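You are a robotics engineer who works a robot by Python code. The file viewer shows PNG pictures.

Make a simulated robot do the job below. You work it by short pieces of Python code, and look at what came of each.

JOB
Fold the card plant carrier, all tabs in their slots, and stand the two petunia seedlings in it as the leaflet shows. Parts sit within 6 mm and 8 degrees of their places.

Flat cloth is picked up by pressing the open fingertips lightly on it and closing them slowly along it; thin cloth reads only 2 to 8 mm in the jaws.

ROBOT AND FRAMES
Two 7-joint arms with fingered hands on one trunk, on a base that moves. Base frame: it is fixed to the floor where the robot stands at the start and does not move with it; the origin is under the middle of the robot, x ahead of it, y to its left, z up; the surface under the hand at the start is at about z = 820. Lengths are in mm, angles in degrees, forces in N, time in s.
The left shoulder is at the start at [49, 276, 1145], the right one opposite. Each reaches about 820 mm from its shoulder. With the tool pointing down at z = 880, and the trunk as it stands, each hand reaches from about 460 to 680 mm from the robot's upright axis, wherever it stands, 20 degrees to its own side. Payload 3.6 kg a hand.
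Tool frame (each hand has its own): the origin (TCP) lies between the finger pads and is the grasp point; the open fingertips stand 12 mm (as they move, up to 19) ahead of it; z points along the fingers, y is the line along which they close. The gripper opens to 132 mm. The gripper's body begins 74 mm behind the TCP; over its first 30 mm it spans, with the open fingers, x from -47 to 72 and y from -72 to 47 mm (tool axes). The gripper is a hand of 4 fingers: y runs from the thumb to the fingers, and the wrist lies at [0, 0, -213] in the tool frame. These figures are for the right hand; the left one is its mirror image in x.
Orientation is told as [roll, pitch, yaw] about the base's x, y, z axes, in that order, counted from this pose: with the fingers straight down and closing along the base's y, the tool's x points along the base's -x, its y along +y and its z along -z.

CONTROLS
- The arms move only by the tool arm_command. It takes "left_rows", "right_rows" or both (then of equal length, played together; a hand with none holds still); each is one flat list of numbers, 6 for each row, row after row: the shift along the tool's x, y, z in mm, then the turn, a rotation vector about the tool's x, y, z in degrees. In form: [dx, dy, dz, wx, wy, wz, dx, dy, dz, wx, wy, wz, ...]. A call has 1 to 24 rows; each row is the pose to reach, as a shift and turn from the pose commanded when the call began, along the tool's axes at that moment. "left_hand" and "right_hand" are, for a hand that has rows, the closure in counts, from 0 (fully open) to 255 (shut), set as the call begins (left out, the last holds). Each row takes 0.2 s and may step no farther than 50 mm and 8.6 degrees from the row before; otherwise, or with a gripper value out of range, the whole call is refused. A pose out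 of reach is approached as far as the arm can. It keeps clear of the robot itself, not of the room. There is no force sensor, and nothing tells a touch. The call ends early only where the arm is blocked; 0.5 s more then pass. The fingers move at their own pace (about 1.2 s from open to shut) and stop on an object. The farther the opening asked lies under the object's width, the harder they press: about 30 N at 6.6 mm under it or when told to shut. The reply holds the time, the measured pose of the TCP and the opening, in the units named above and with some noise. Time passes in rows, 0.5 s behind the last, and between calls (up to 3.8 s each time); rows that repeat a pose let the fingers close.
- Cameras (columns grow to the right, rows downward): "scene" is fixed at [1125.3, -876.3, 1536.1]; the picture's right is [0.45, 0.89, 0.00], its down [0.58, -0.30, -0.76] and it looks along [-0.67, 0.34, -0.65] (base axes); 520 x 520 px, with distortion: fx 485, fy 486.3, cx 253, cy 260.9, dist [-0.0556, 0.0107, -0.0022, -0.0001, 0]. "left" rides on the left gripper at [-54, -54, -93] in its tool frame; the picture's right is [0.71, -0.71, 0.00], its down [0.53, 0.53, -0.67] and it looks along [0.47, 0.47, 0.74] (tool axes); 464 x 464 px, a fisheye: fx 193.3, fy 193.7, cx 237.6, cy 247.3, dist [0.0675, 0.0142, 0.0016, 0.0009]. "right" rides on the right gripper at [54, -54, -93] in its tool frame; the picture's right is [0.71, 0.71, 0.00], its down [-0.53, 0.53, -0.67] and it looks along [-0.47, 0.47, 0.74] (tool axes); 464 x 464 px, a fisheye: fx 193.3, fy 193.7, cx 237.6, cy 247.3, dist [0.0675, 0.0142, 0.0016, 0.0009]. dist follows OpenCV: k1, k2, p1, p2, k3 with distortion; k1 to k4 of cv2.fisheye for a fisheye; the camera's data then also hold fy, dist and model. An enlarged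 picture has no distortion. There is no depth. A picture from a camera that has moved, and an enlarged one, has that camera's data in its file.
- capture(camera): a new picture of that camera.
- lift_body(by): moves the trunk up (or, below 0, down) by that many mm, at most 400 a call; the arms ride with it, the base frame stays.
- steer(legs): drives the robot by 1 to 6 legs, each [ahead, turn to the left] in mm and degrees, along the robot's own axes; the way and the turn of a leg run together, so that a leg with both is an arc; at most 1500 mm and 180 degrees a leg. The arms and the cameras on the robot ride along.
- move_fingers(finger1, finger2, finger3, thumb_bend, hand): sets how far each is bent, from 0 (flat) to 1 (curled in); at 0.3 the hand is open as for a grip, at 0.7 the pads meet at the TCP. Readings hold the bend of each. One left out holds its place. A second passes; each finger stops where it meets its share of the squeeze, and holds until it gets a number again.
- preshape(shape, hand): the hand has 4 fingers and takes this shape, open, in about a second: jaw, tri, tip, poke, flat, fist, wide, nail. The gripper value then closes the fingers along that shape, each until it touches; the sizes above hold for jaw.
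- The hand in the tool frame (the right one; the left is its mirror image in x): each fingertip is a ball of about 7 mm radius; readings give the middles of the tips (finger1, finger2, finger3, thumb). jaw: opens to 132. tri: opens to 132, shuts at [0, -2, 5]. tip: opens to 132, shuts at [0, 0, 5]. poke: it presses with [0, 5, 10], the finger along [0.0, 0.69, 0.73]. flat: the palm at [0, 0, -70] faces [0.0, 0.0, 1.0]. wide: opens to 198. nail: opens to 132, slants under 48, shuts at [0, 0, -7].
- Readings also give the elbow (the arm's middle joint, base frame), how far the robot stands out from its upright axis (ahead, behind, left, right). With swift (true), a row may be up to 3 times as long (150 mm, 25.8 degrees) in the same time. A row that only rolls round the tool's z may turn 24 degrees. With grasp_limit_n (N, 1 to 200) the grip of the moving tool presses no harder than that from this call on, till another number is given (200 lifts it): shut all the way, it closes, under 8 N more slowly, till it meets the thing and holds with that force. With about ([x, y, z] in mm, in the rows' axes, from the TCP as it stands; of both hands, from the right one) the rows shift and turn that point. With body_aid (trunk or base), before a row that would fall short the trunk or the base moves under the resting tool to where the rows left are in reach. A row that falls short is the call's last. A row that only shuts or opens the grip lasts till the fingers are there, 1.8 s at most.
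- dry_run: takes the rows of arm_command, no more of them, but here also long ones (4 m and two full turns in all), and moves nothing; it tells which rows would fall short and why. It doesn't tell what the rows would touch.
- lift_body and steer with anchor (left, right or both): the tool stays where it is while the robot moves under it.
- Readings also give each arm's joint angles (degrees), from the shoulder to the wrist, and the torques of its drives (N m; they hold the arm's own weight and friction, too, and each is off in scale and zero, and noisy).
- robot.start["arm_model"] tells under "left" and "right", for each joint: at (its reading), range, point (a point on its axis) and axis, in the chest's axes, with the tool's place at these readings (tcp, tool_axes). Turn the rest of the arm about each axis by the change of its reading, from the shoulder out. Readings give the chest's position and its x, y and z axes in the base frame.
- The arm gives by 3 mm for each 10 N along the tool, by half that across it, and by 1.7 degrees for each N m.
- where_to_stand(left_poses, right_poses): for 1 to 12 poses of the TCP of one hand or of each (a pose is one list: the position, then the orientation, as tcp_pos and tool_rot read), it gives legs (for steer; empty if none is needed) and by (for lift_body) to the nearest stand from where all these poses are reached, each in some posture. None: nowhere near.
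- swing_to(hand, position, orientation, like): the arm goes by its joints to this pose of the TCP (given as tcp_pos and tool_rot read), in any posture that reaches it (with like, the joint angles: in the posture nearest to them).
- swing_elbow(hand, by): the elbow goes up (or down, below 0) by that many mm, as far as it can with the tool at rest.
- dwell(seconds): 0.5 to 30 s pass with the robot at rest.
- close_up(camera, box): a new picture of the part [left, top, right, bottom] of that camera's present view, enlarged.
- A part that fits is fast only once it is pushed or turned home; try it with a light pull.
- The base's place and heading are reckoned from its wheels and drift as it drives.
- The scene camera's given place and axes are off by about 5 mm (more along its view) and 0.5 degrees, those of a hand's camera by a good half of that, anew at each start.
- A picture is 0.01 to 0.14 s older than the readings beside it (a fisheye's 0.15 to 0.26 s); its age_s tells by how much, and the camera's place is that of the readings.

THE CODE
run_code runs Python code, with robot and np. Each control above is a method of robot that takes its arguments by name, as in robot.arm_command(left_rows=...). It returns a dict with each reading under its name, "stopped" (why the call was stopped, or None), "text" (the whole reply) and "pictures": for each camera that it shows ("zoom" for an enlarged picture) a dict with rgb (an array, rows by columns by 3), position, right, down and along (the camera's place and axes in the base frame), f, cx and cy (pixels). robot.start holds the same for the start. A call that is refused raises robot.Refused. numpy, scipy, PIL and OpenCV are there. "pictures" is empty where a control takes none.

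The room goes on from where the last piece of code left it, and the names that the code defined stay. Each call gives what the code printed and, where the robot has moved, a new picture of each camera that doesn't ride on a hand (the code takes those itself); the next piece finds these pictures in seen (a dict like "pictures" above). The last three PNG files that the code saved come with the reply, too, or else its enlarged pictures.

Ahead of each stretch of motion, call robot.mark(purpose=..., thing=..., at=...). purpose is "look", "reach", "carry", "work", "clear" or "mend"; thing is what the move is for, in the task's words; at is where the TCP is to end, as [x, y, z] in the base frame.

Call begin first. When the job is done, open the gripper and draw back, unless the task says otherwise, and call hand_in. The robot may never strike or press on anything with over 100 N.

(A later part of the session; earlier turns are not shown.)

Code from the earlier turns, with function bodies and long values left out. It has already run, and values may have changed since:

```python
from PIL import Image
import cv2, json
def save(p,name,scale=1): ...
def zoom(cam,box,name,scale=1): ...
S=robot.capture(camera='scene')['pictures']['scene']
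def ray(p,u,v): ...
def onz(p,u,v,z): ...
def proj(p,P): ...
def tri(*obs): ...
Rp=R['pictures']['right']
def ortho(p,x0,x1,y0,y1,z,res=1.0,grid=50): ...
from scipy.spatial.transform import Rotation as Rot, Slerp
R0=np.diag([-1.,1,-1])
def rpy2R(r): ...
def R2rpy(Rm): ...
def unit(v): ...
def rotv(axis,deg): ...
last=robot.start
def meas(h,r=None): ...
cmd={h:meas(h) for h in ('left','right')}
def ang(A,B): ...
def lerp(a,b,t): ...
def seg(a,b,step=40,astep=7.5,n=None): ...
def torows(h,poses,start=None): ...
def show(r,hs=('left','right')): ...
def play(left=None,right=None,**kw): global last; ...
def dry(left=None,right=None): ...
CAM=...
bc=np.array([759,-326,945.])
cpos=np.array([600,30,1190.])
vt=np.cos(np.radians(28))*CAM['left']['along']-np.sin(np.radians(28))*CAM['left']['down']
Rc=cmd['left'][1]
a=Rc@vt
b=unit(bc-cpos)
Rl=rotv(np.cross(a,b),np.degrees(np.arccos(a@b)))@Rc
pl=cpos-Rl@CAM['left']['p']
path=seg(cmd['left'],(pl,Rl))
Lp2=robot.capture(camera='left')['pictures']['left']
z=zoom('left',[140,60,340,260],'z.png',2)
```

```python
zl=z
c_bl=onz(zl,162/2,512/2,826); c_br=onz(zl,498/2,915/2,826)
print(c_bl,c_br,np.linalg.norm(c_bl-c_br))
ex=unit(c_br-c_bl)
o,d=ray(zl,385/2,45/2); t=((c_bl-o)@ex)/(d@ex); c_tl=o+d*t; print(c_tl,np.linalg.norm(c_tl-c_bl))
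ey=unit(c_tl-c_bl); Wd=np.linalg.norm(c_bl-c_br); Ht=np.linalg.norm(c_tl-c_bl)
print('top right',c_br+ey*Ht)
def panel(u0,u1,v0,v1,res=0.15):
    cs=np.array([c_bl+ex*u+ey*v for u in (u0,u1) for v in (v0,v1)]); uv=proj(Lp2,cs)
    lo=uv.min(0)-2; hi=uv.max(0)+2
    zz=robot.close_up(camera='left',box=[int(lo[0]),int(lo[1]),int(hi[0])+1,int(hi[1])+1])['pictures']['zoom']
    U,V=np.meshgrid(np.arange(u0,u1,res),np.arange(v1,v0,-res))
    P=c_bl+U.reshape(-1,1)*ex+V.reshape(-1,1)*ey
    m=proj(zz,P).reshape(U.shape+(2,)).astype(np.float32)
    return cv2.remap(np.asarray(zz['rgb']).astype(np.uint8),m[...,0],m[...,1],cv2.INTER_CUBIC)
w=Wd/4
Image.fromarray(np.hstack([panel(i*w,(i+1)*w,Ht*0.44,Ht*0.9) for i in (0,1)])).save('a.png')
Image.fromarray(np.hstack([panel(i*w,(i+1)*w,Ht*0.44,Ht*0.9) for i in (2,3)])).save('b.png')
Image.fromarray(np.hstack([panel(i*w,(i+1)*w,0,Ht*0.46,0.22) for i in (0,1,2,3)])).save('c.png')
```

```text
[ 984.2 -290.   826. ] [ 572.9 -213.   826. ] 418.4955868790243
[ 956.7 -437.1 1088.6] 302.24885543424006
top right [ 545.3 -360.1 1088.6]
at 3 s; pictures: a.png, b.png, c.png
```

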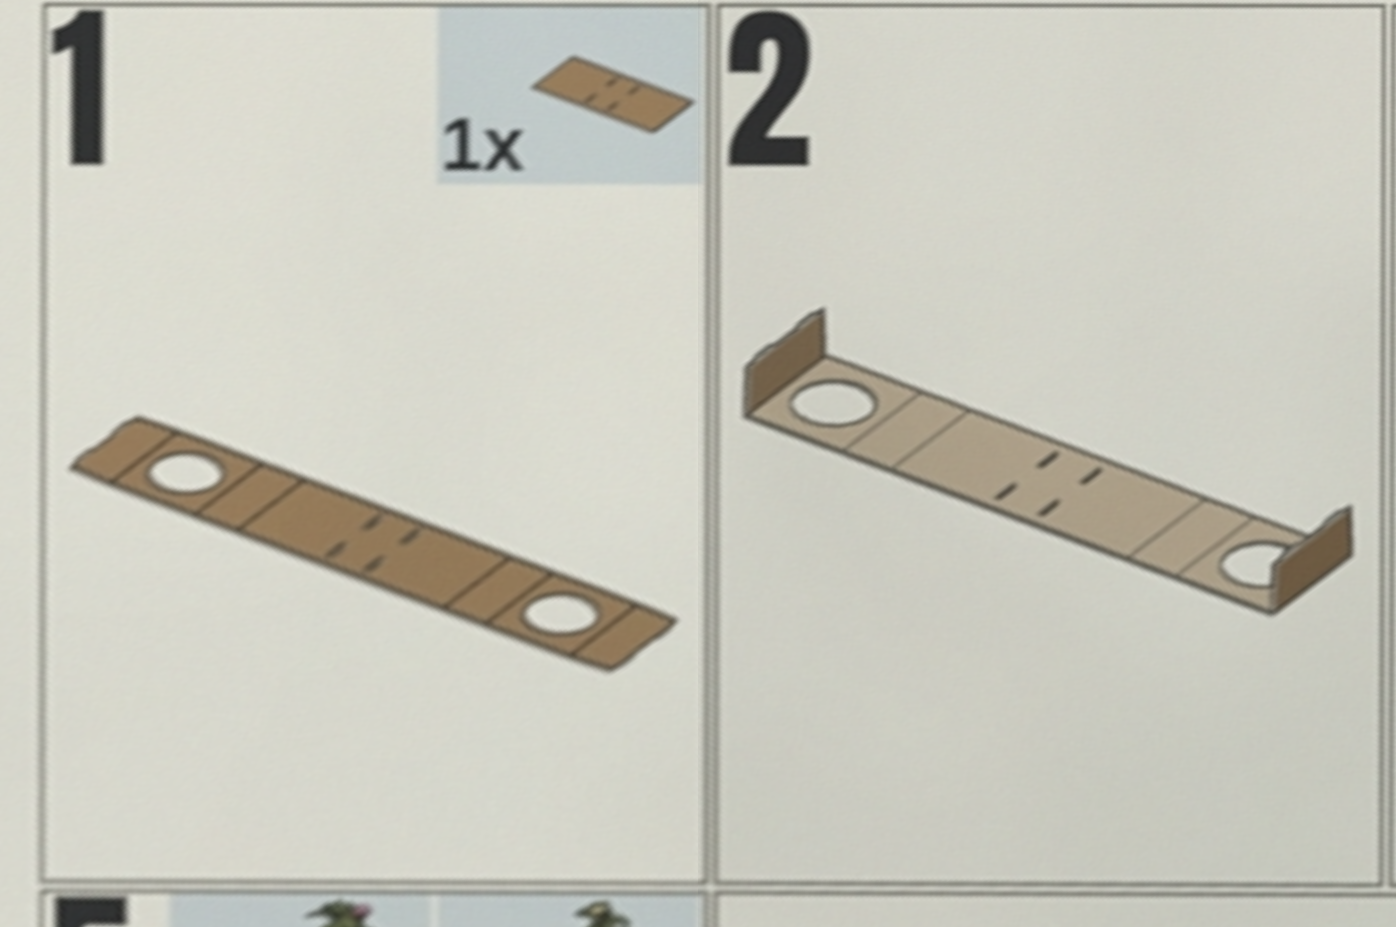

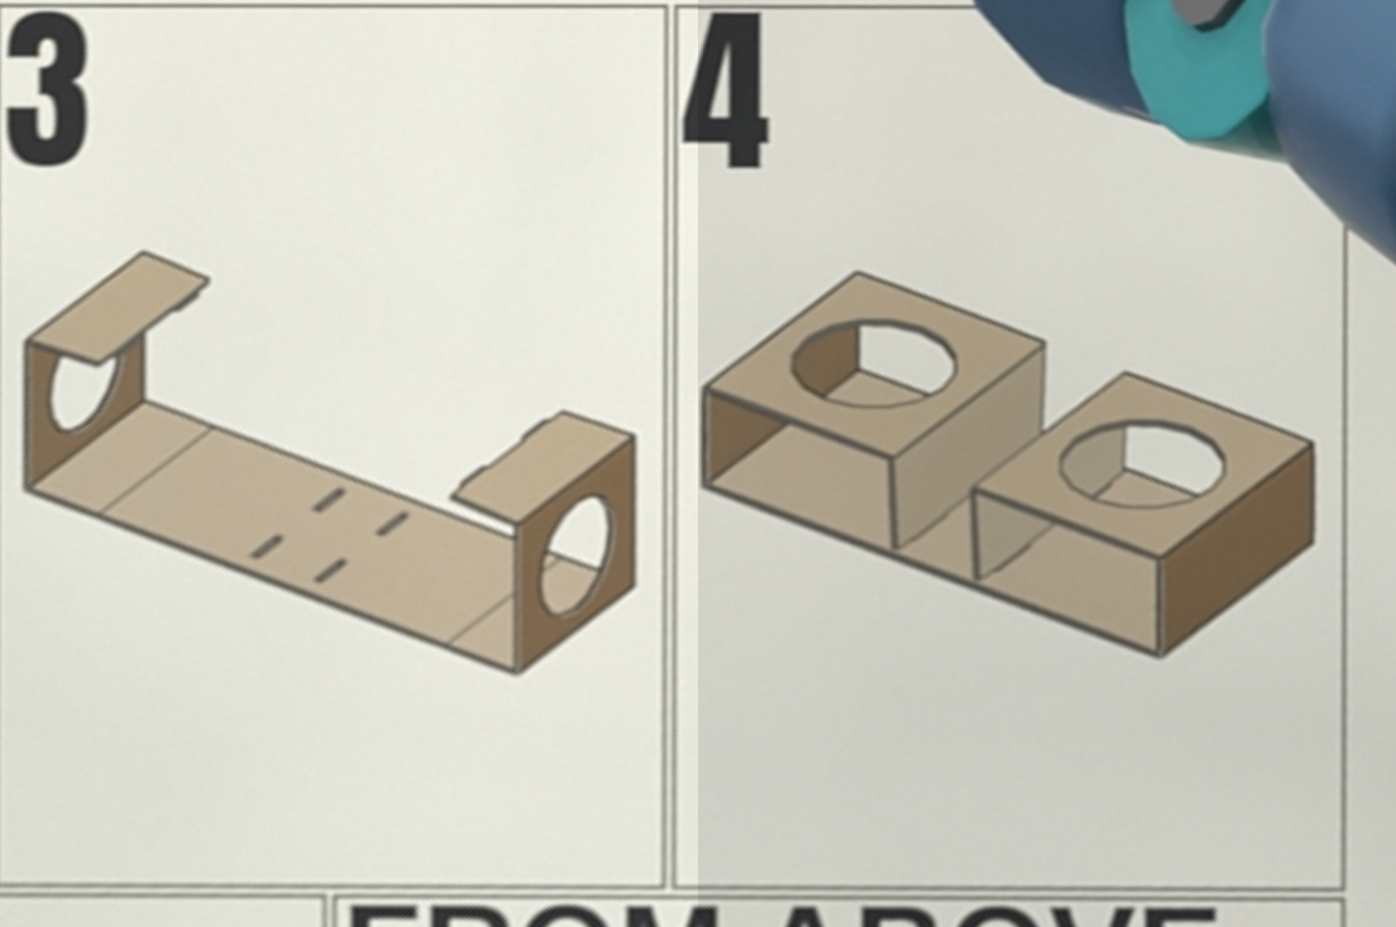

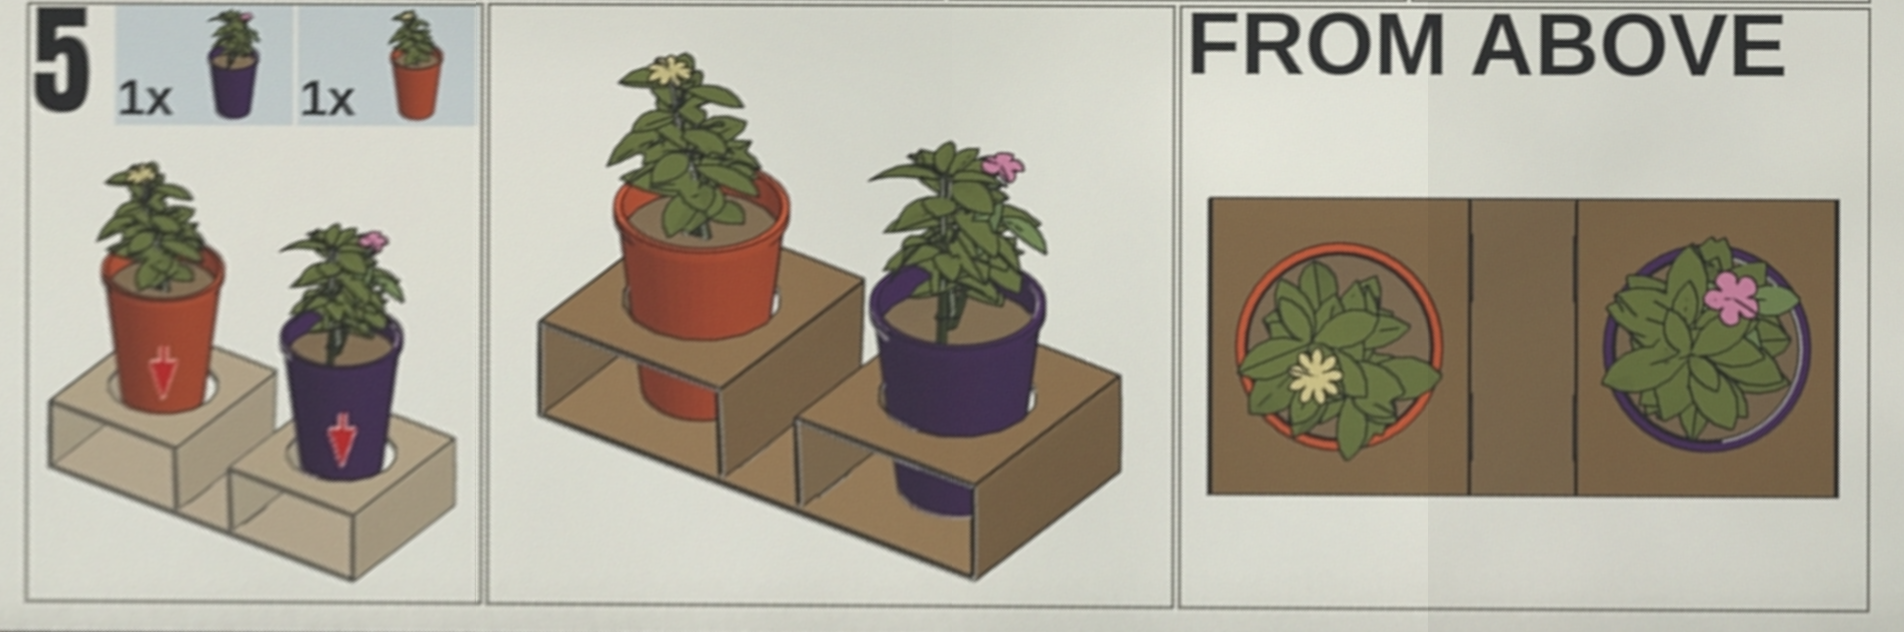

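```python
sA=zoom('scene',[220,185,307,272],'a.png',2)
sB=zoom('scene',[232,250,319,337],'b.png',2)
sC=zoom('scene',[262,332,349,419],'c.png',2)
```

```text
at 3 s; pictures: a.png, b.png, c.png
```

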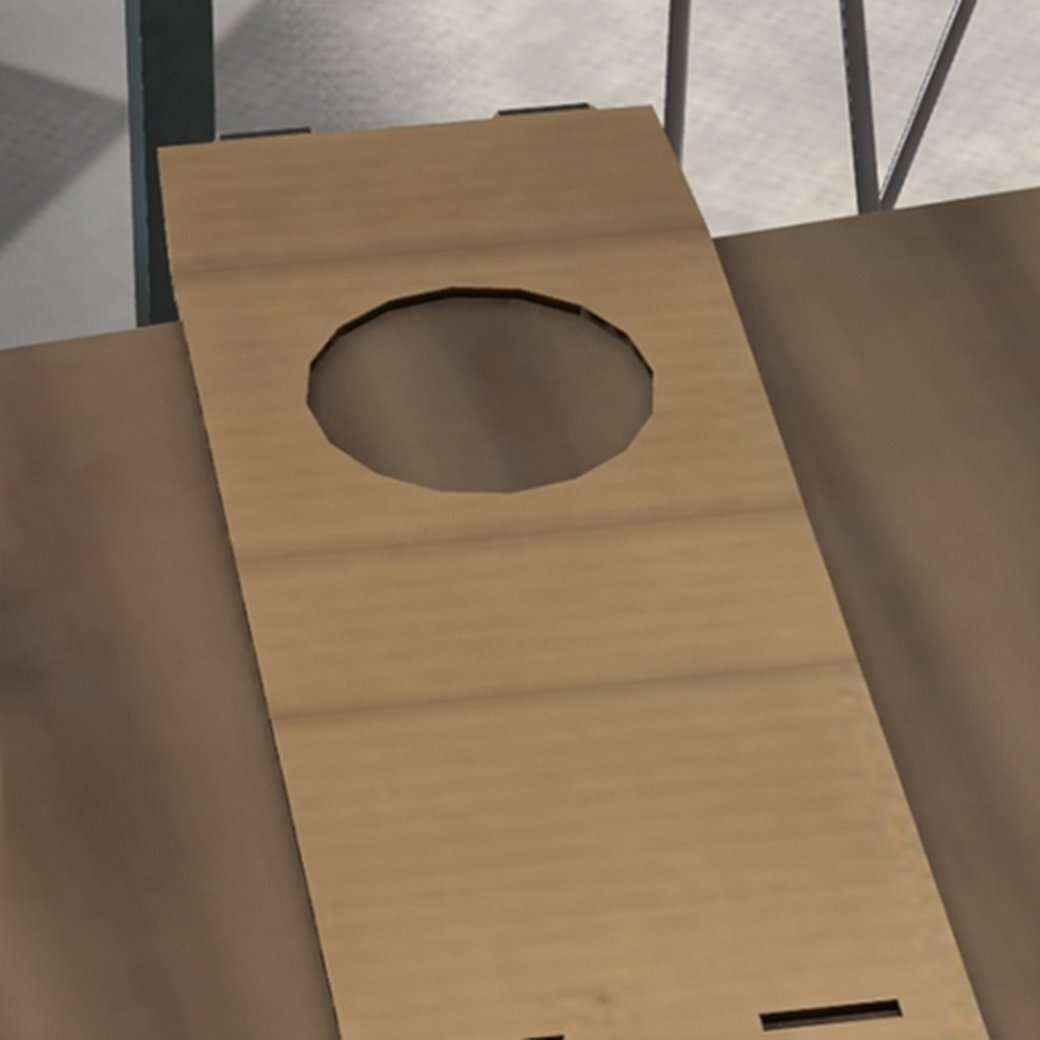

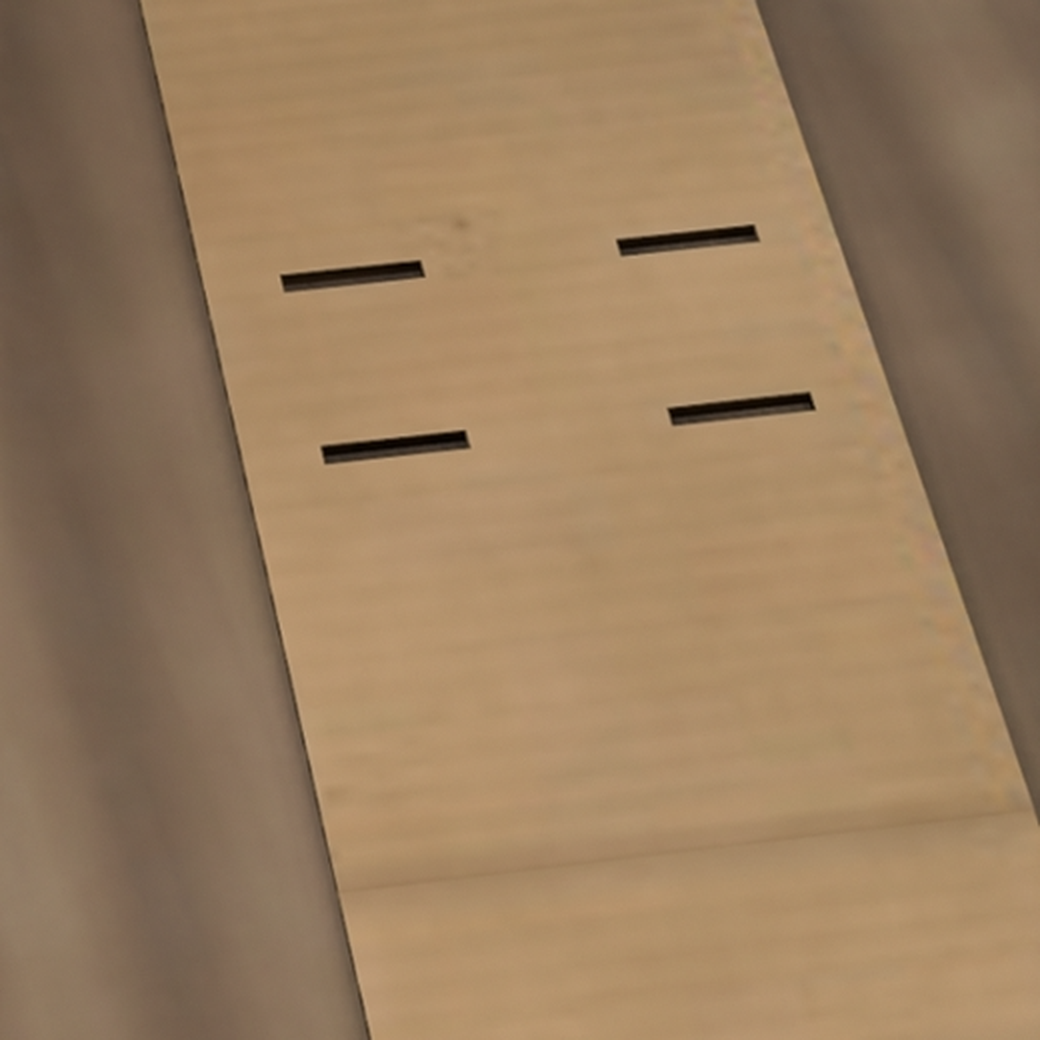

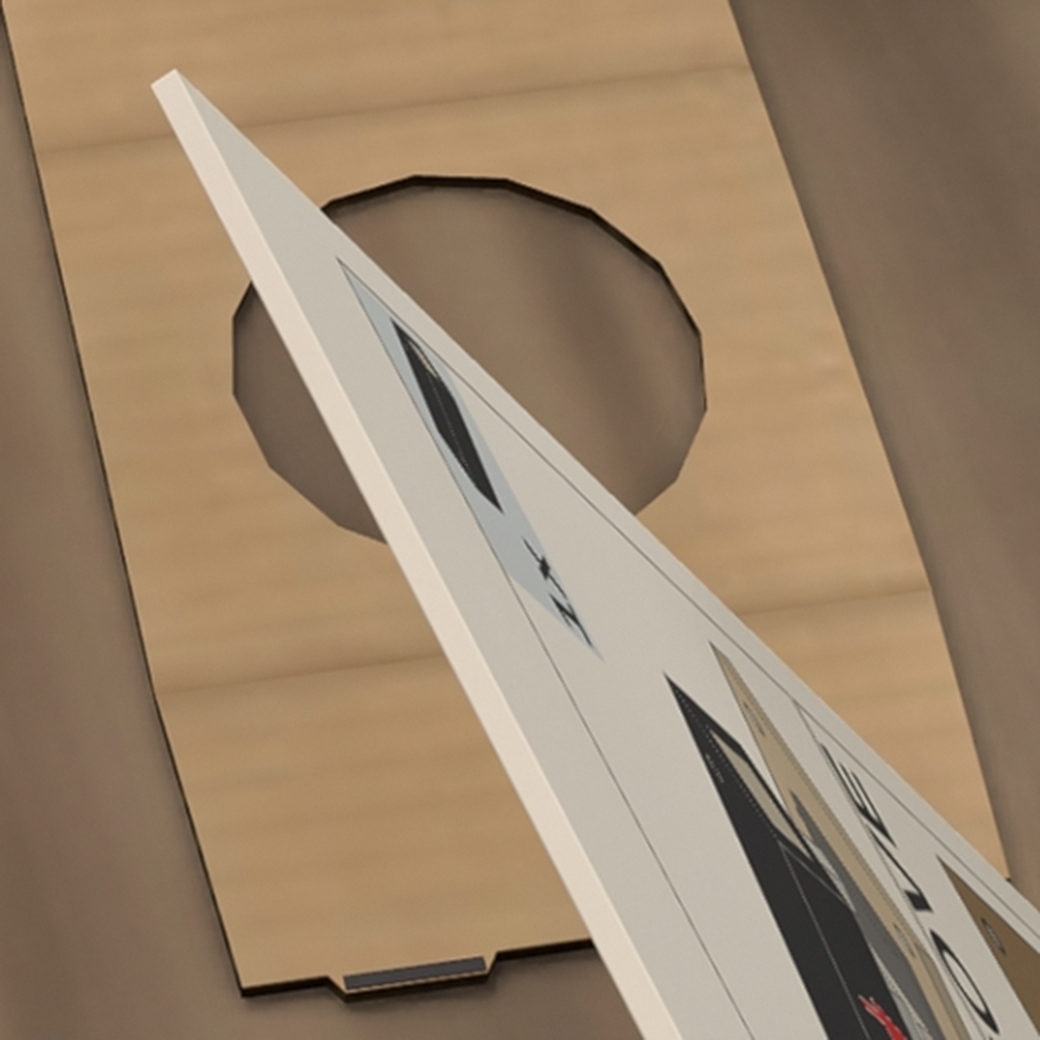

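```python
rA=zoom('right',[190,30,310,150],'a.png',2)
rB=zoom('right',[95,85,205,195],'b.png',2)
rC=zoom('right',[35,160,120,245],'c.png',2)
for q in (rA,rB,rC): print(q['f'],q['cx'],q['cy'],q['rgb'].shape,q['position'])
```

```text
382.9 191.4 670.1 (464, 464, 3) [ 275.2 -409.6 1167.7]
484.5 537.1 598.2 (464, 464, 3) [ 275.2 -409.6 1167.7]
514.2 810.3 409.7 (464, 464, 3) [ 275.2 -409.6 1167.7]
at 3 s; pictures: a.png, b.png, c.png
```

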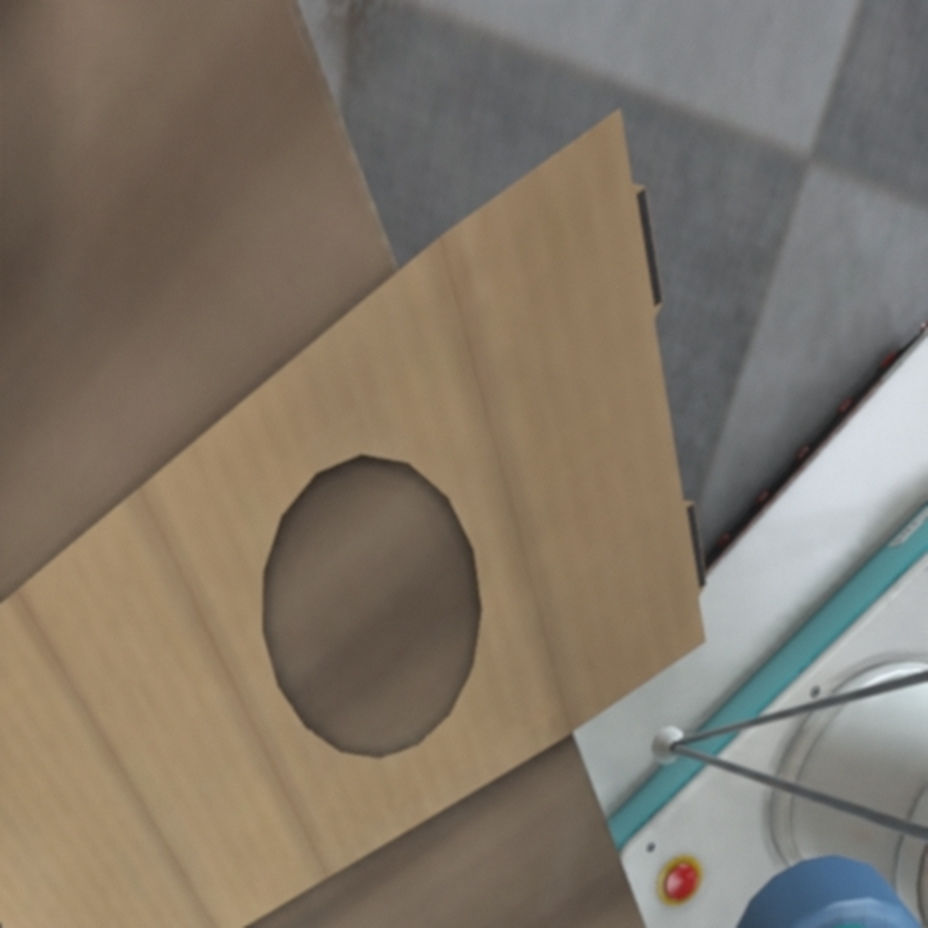

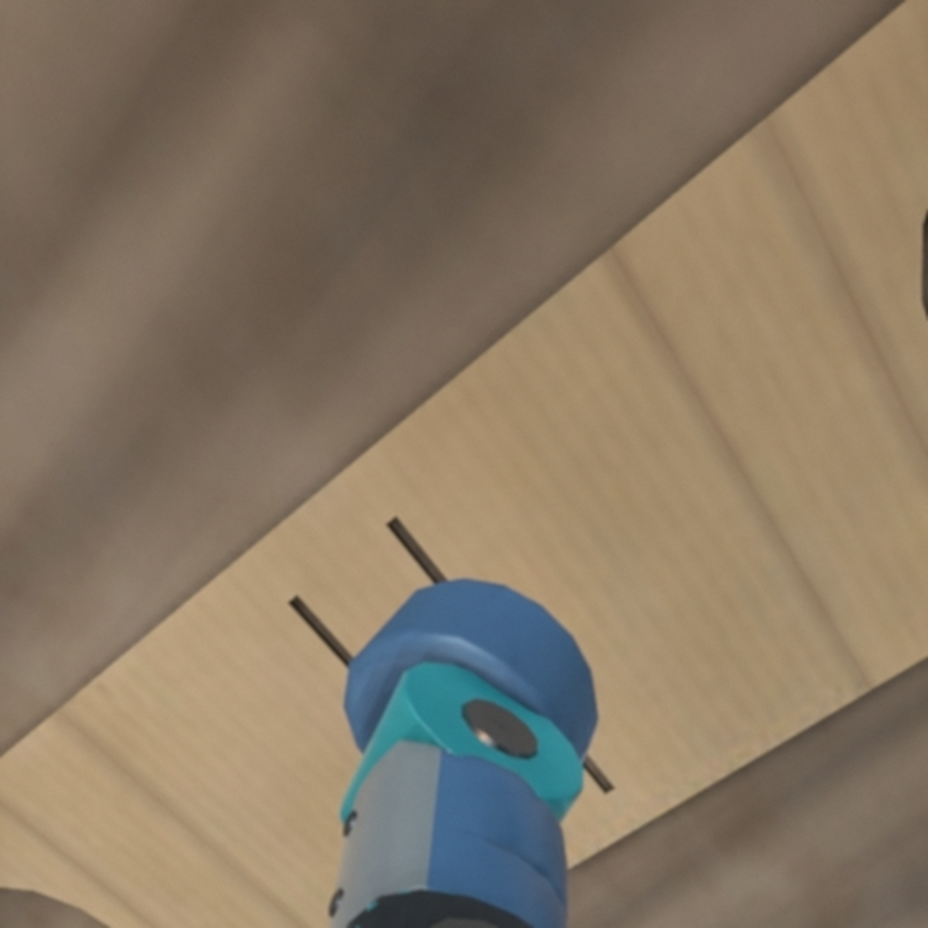

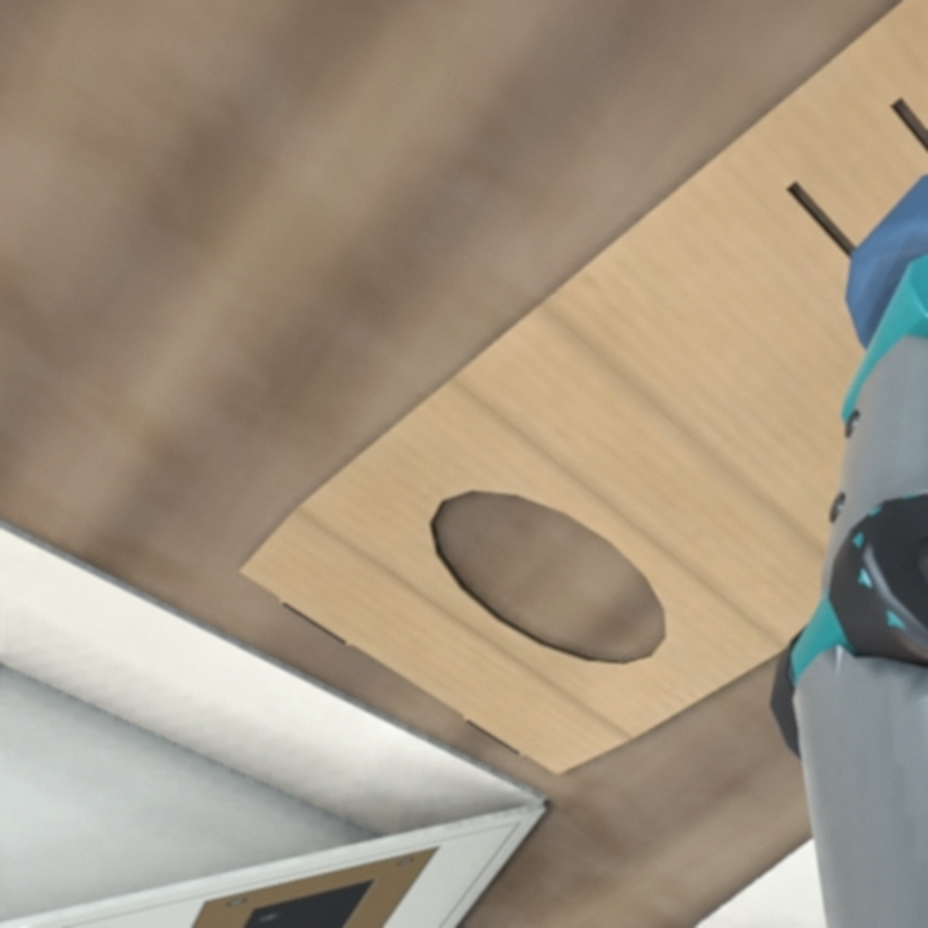

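```python
def T2(*o): return tri(*[(p,(u-0.5)/2,(v-0.5)/2) for p,u,v in o])
pts=dict(
 n_endS=((sA,158,148),(rA,621,109)), n_endN=((sA,652,105),(rA,706,640)),
 n3S=((sA,175,277),(rA,441,237)), n3N=((sA,708,228),(rA,571,732)),
 n2S=((sA,238,566),(rA,140,489)), n2N=((sA,803,505),(rA,331,876)),
 n1S=((sA,272,720),(rB,609,249)), n1N=((sA,857,661),(rB,873,688)),
 slAS=((sB,282,283),(rB,392,519)), slAN=((sB,757,233),(rB,610,790)), slBS=((sB,323,455),(rB,294,599)),
 f1S=((sB,340,892),(rC,541,303)), f2S=((sC,38,152),(rC,451,378)), f2N=((sC,752,68),(rC,785,650)),
 f3S=((sC,158,695),(rC,300,505)), f3N=((sC,930,590),(rC,633,738)), f_endS=((sC,243,990),(rC,240,571)), f_endN=((sC,1008,878),(rC,560,773)))
X={k:T2(*v) for k,v in pts.items()}
ax=unit((X['f2S'][0]-X['n2S'][0])*[1,1,0]); nm=np.array([-ax[1],ax[0],0]); print(np.degrees(np.arctan2(ax[1],ax[0])))
c0=(X['slAN'][0]+X['slBS'][0])/2; print(c0)
for k,(p,e) in X.items(): print(k,p,e,'along',round((p-c0)@ax,1),'across',round((p-c0)@nm,1))
print('table corner NW',T2((S,340*2,196*2),(Rp,641,437)))
```

```text
-18.244276341861518
[ 474.8 -485.8  832.1]
n_endS [ 165.2 -440.7  840.8] [4.4, 4.4] along -308.1 across -54.1
n_endN [ 200.9 -341.8  844.9] [1.5, 1.5] along -305.2 across 51.0
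n3S [ 207.1 -457.3  838.5] [3.6, 3.6] along -263.2 across -56.7
n3N [ 243.8 -352.2  841.9] [1.1, 1.1] along -261.2 across 54.6
n2S [ 298.1 -487.4  835.1] [2.9, 2.9] along -167.3 across -56.8
n2N [ 332.2 -380.1  837.2] [0.8, 0.8] along -168.6 across 55.8
n1S [ 344.2 -502.7  834.8] [2.6, 2.6] along -118.8 across -56.9
n1N [ 378.5 -395.1  835.4] [0.5, 0.5] along -119.8 across 56.1
slAS [ 440.4 -519.9  832.3] [1.7, 1.7] along -22.0 across -43.1
slAN [ 467.3 -438.2  832.9] [0.1, 0.1] along -22.0 across 42.9
slBS [ 482.3 -533.5  831.3] [1.5, 1.5] along 22.0 across -42.9
f1S [ 571.5 -577.6  829.2] [0.8, 0.8] along 120.6 across -56.9
f2S [ 618.9 -593.1  828.8] [0.5, 0.5] along 170.5 across -56.8
f2N [ 655.1 -484.2  828.7] [0.5, 0.5] along 170.8 across 58.0
f3S [ 712.9 -624.1  825.8] [0.2, 0.2] along 269.5 across -56.8
f3N [ 748.9 -515.1  826.5] [1.0, 1.0] along 269.5 across 58.0
f_endS [ 760.6 -636.8  826.6] [0.1, 0.1] along 318.7 across -53.9
f_endN [ 793.5 -532.7  825.9] [0.9, 0.9] along 317.4 across 55.3
table corner NW (array([ 296.6, -187.9,  867.2]), [22.7, 22.7])
at 3 s; pictures: none, as the robot has not moved
```

```python
lA=zoom('left',[290,190,350,250],'a.png',2)
lB=zoom('left',[370,170,464,290],'b.png',2)
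sD=zoom('scene',[255,70,342,157],'c.png',2)
for uv in [(790,620),(820,690),(850,735),(765,570)]: print(uv,onz(Lp2,uv[0]/2,uv[1]/2,0))
print(last['right_tcp_pos'],last['right_tool_rot'],last['right_fingertips'],last['stands out'])
```

```text
(790, 620) [-1176.3 -1544.7     0. ]
(820, 690) [-1612.6 -1327.7     0. ]
(850, 735) [-2096.7 -1262.9     0. ]
(765, 570) [ -867.3 -1685.6     0. ]
[327.4, -354.6, 1074.7] [0.0, 0.1, 0.1] [[71.6, 0.1, 5.3], [0.2, 71.7, 4.6], [-71.7, -0.1, 5.1], [0.2, -73.5, 5.2]] [682.0, 250.0, 430.0, 634.0]
at 3 s; pictures: a.png, b.png, c.png
```

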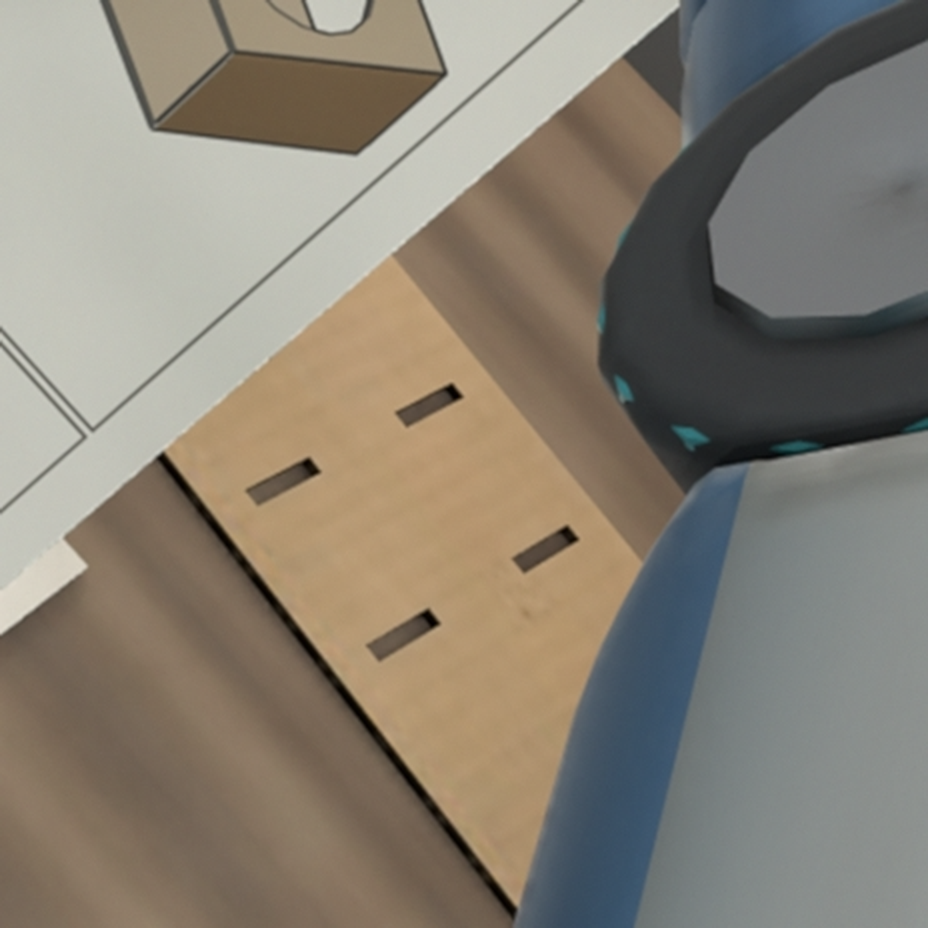

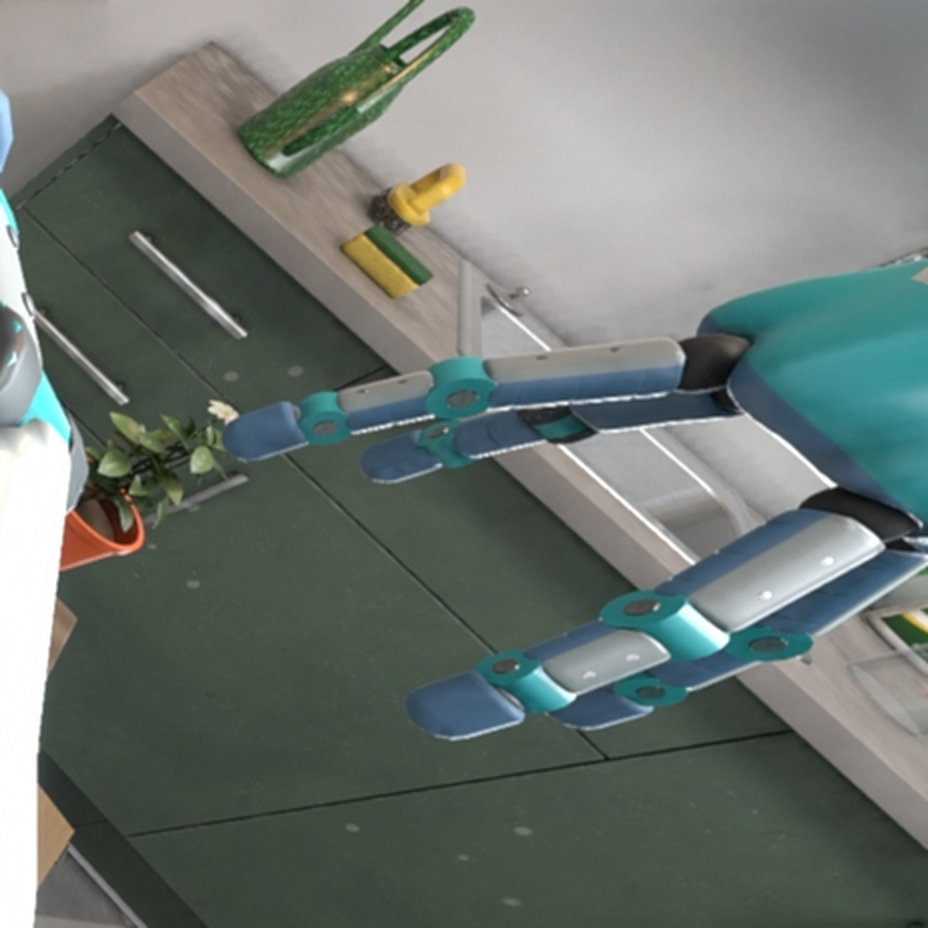

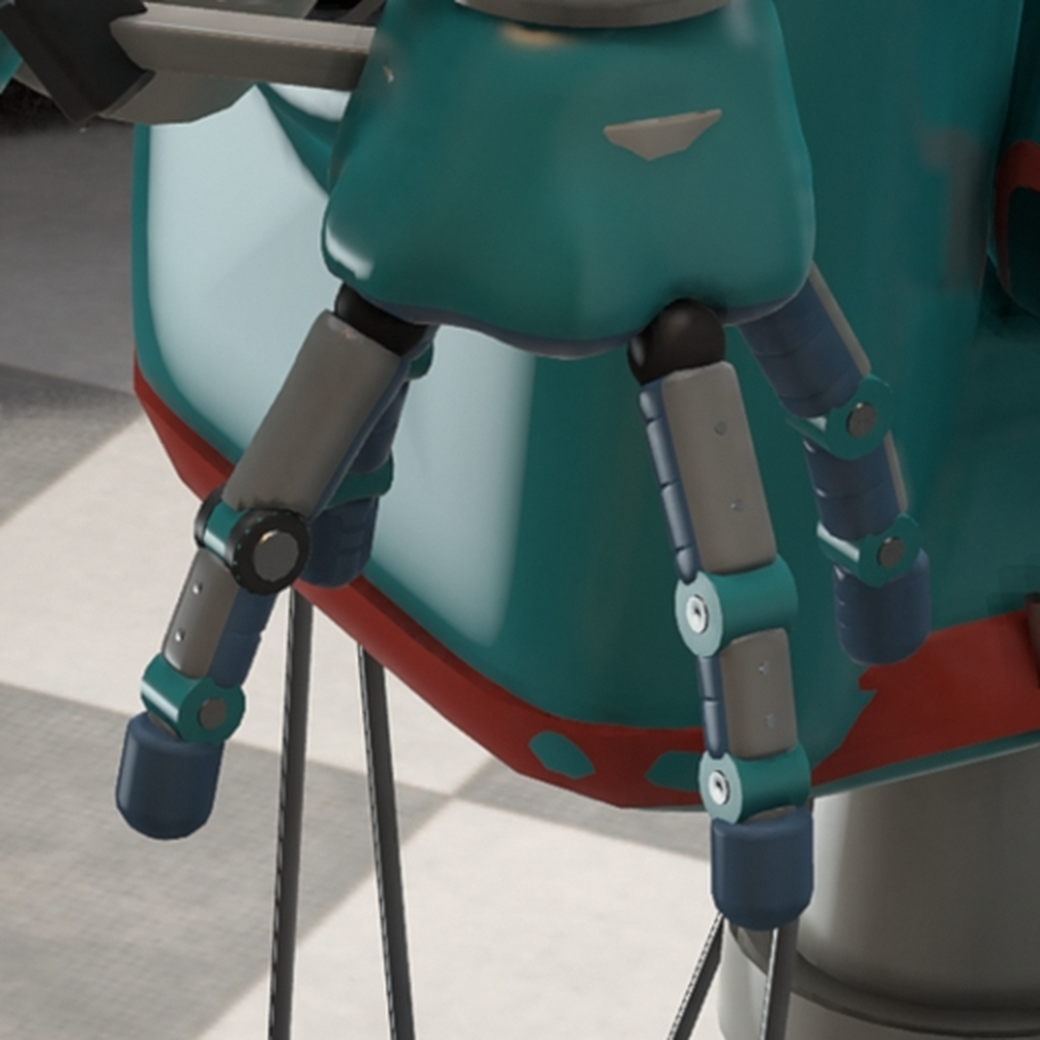

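```python
from scipy.optimize import least_squares
def corr(p,c):
    # c: 3 shifts (camera axes, mm), 3 turns (camera axes, deg)
    M=np.stack([p['right'],p['down'],p['along']],1); U,_,Vt=np.linalg.svd(M); M=U@Vt
    M2=M@Rot.from_rotvec(np.radians(c[3:6])).as_matrix()
    q=dict(p); q['position']=np.array(p['position'])+M@c[:3]; q['right'],q['down'],q['along']=M2.T
    return q
camof={id(sA):'scene',id(sB):'scene',id(sC):'scene',id(sD):'scene',id(rA):'right',id(rB):'right',id(rC):'right',id(lA):'left',id(lB):'left'}
obs={k:list(v) for k,v in pts.items()}
obs['slAS'].append((lA,573.5,532.5)); obs['slAN'].append((lA,372.5,653)); obs['slBS'].append((lA,457.5,390.5))
obs['slBN']=[(lA,252,496),(sB,813,401)]; obs['f1N']=[(sB,1035,810)]
def local(k,g):
    w,a1,a2,a3,a4,we,s,q=g
    sg=1 if k[-1]=='N' else -1
    if k.startswith('sl'): return np.array([s*(1 if k[2]=='B' else -1),sg*q])
    d=1 if k[0]=='f' else -1
    if 'end' in k: return np.array([d*a4,sg*we])
    return np.array([d*[a1,a2,a3][int(k[1])-1],sg*w])
pr,Rr=meas('right'); tips=[pr+Rr@np.array(t) for t in last['right_fingertips']]
tipobs=[(sD,3,165,790),(sD,2,762,878),(sD,1,882,618),(lB,1,440,705),(lB,2,252,432),(lB,3,385,460)]
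def resid(x,verbose=False):
    C={'scene':x[12:18],'right':x[18:24],'left':x[24:30]}; r=[]
    ca,sa=np.cos(np.radians(x[2])),np.sin(np.radians(x[2]))
    for k,ol in obs.items():
        l=local(k,x[4:12]); P=np.array([x[0]+ca*l[0]-sa*l[1],x[1]+sa*l[0]+ca*l[1],x[3]])
        for p,u,v in ol:
            e=proj(corr(p,C[camof[id(p)]]),P)[0]-[(u-.5)/2,(v-.5)/2]; r+=list(e/1.5)
            if verbose and np.abs(e).max()>2: print(k,camof[id(p)],e)
    for p,i,u,v in tipobs:
        e=proj(corr(p,C[camof[id(p)]]),tips[i])[0]-[(u-.5)/2,(v-.5)/2]; r+=list(e/(6 if p is sD else 4))
        if verbose: print('tip',i,camof[id(p)],e)
    r+=list(C['scene']/[4,4,8,.4,.4,.4])+list(C['right']/[2.5,2.5,4,.3,.3,.3])+list(C['left']/[2.5,2.5,4,.3,.3,.3])
    return np.array(r)
x0=np.r_[474,-486,-18.2,825,57.5,121,171,270,319,54.5,22,43.5,np.zeros(18)]
sol=least_squares(resid,x0); xb=sol.x
np.set_printoptions(precision=2)
print(xb[:4],xb[4:12]); print(xb[12:].reshape(3,6)); resid(xb,True); print(sol.cost)
print('sd',np.sqrt(np.diag(np.linalg.inv(sol.jac.T@sol.jac)))[:12])
CC={'scene':xb[12:18].copy(),'right':xb[18:24].copy(),'left':xb[24:30].copy()}
```

```text
[ 479.42 -485.25  -18.25  822.4 ] [ 57.63 121.76 171.82 271.18 319.16  54.68  22.32  43.73]
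[[ 0.35  0.75  6.23 -0.5   0.18  0.16]
 [ 2.11 -0.05 -2.05 -0.18  0.15 -0.  ]
 [-0.8   2.19  2.27 -0.05 -0.21  0.16]]
n2S scene [-0.49 -2.13]
tip 3 scene [4.27 0.77]
tip 2 scene [-0.83 -1.29]
tip 1 scene [-3.   -0.57]
tip 1 left [0.36 0.42]
tip 2 left [-0.18  5.5 ]
tip 3 left [-0.39  2.06]
12.730066190369671
sd [1.47 1.53 0.17 1.85 0.35 0.76 1.02 1.56 1.82 0.37 0.26 0.31]
at 3 s; pictures: none, as the robot has not moved
```

```python
def cam(c,box=None):
    p=robot.capture(camera=c)['pictures'][c] if box is None else robot.close_up(camera=c,box=[int(round(b)) for b in box])['pictures']['zoom']
    return corr(p,CC[c])
sO=cam('scene',[150,170,237,257]); save(sO,'a.png',2)
sP=cam('scene',[315,152,402,239]); save(sP,'b.png',2)
sE=cam('scene',[170,370,320,520]); save(sE,'c.png',2)
```

```text
at 3 s; pictures: a.png, b.png, c.png
```

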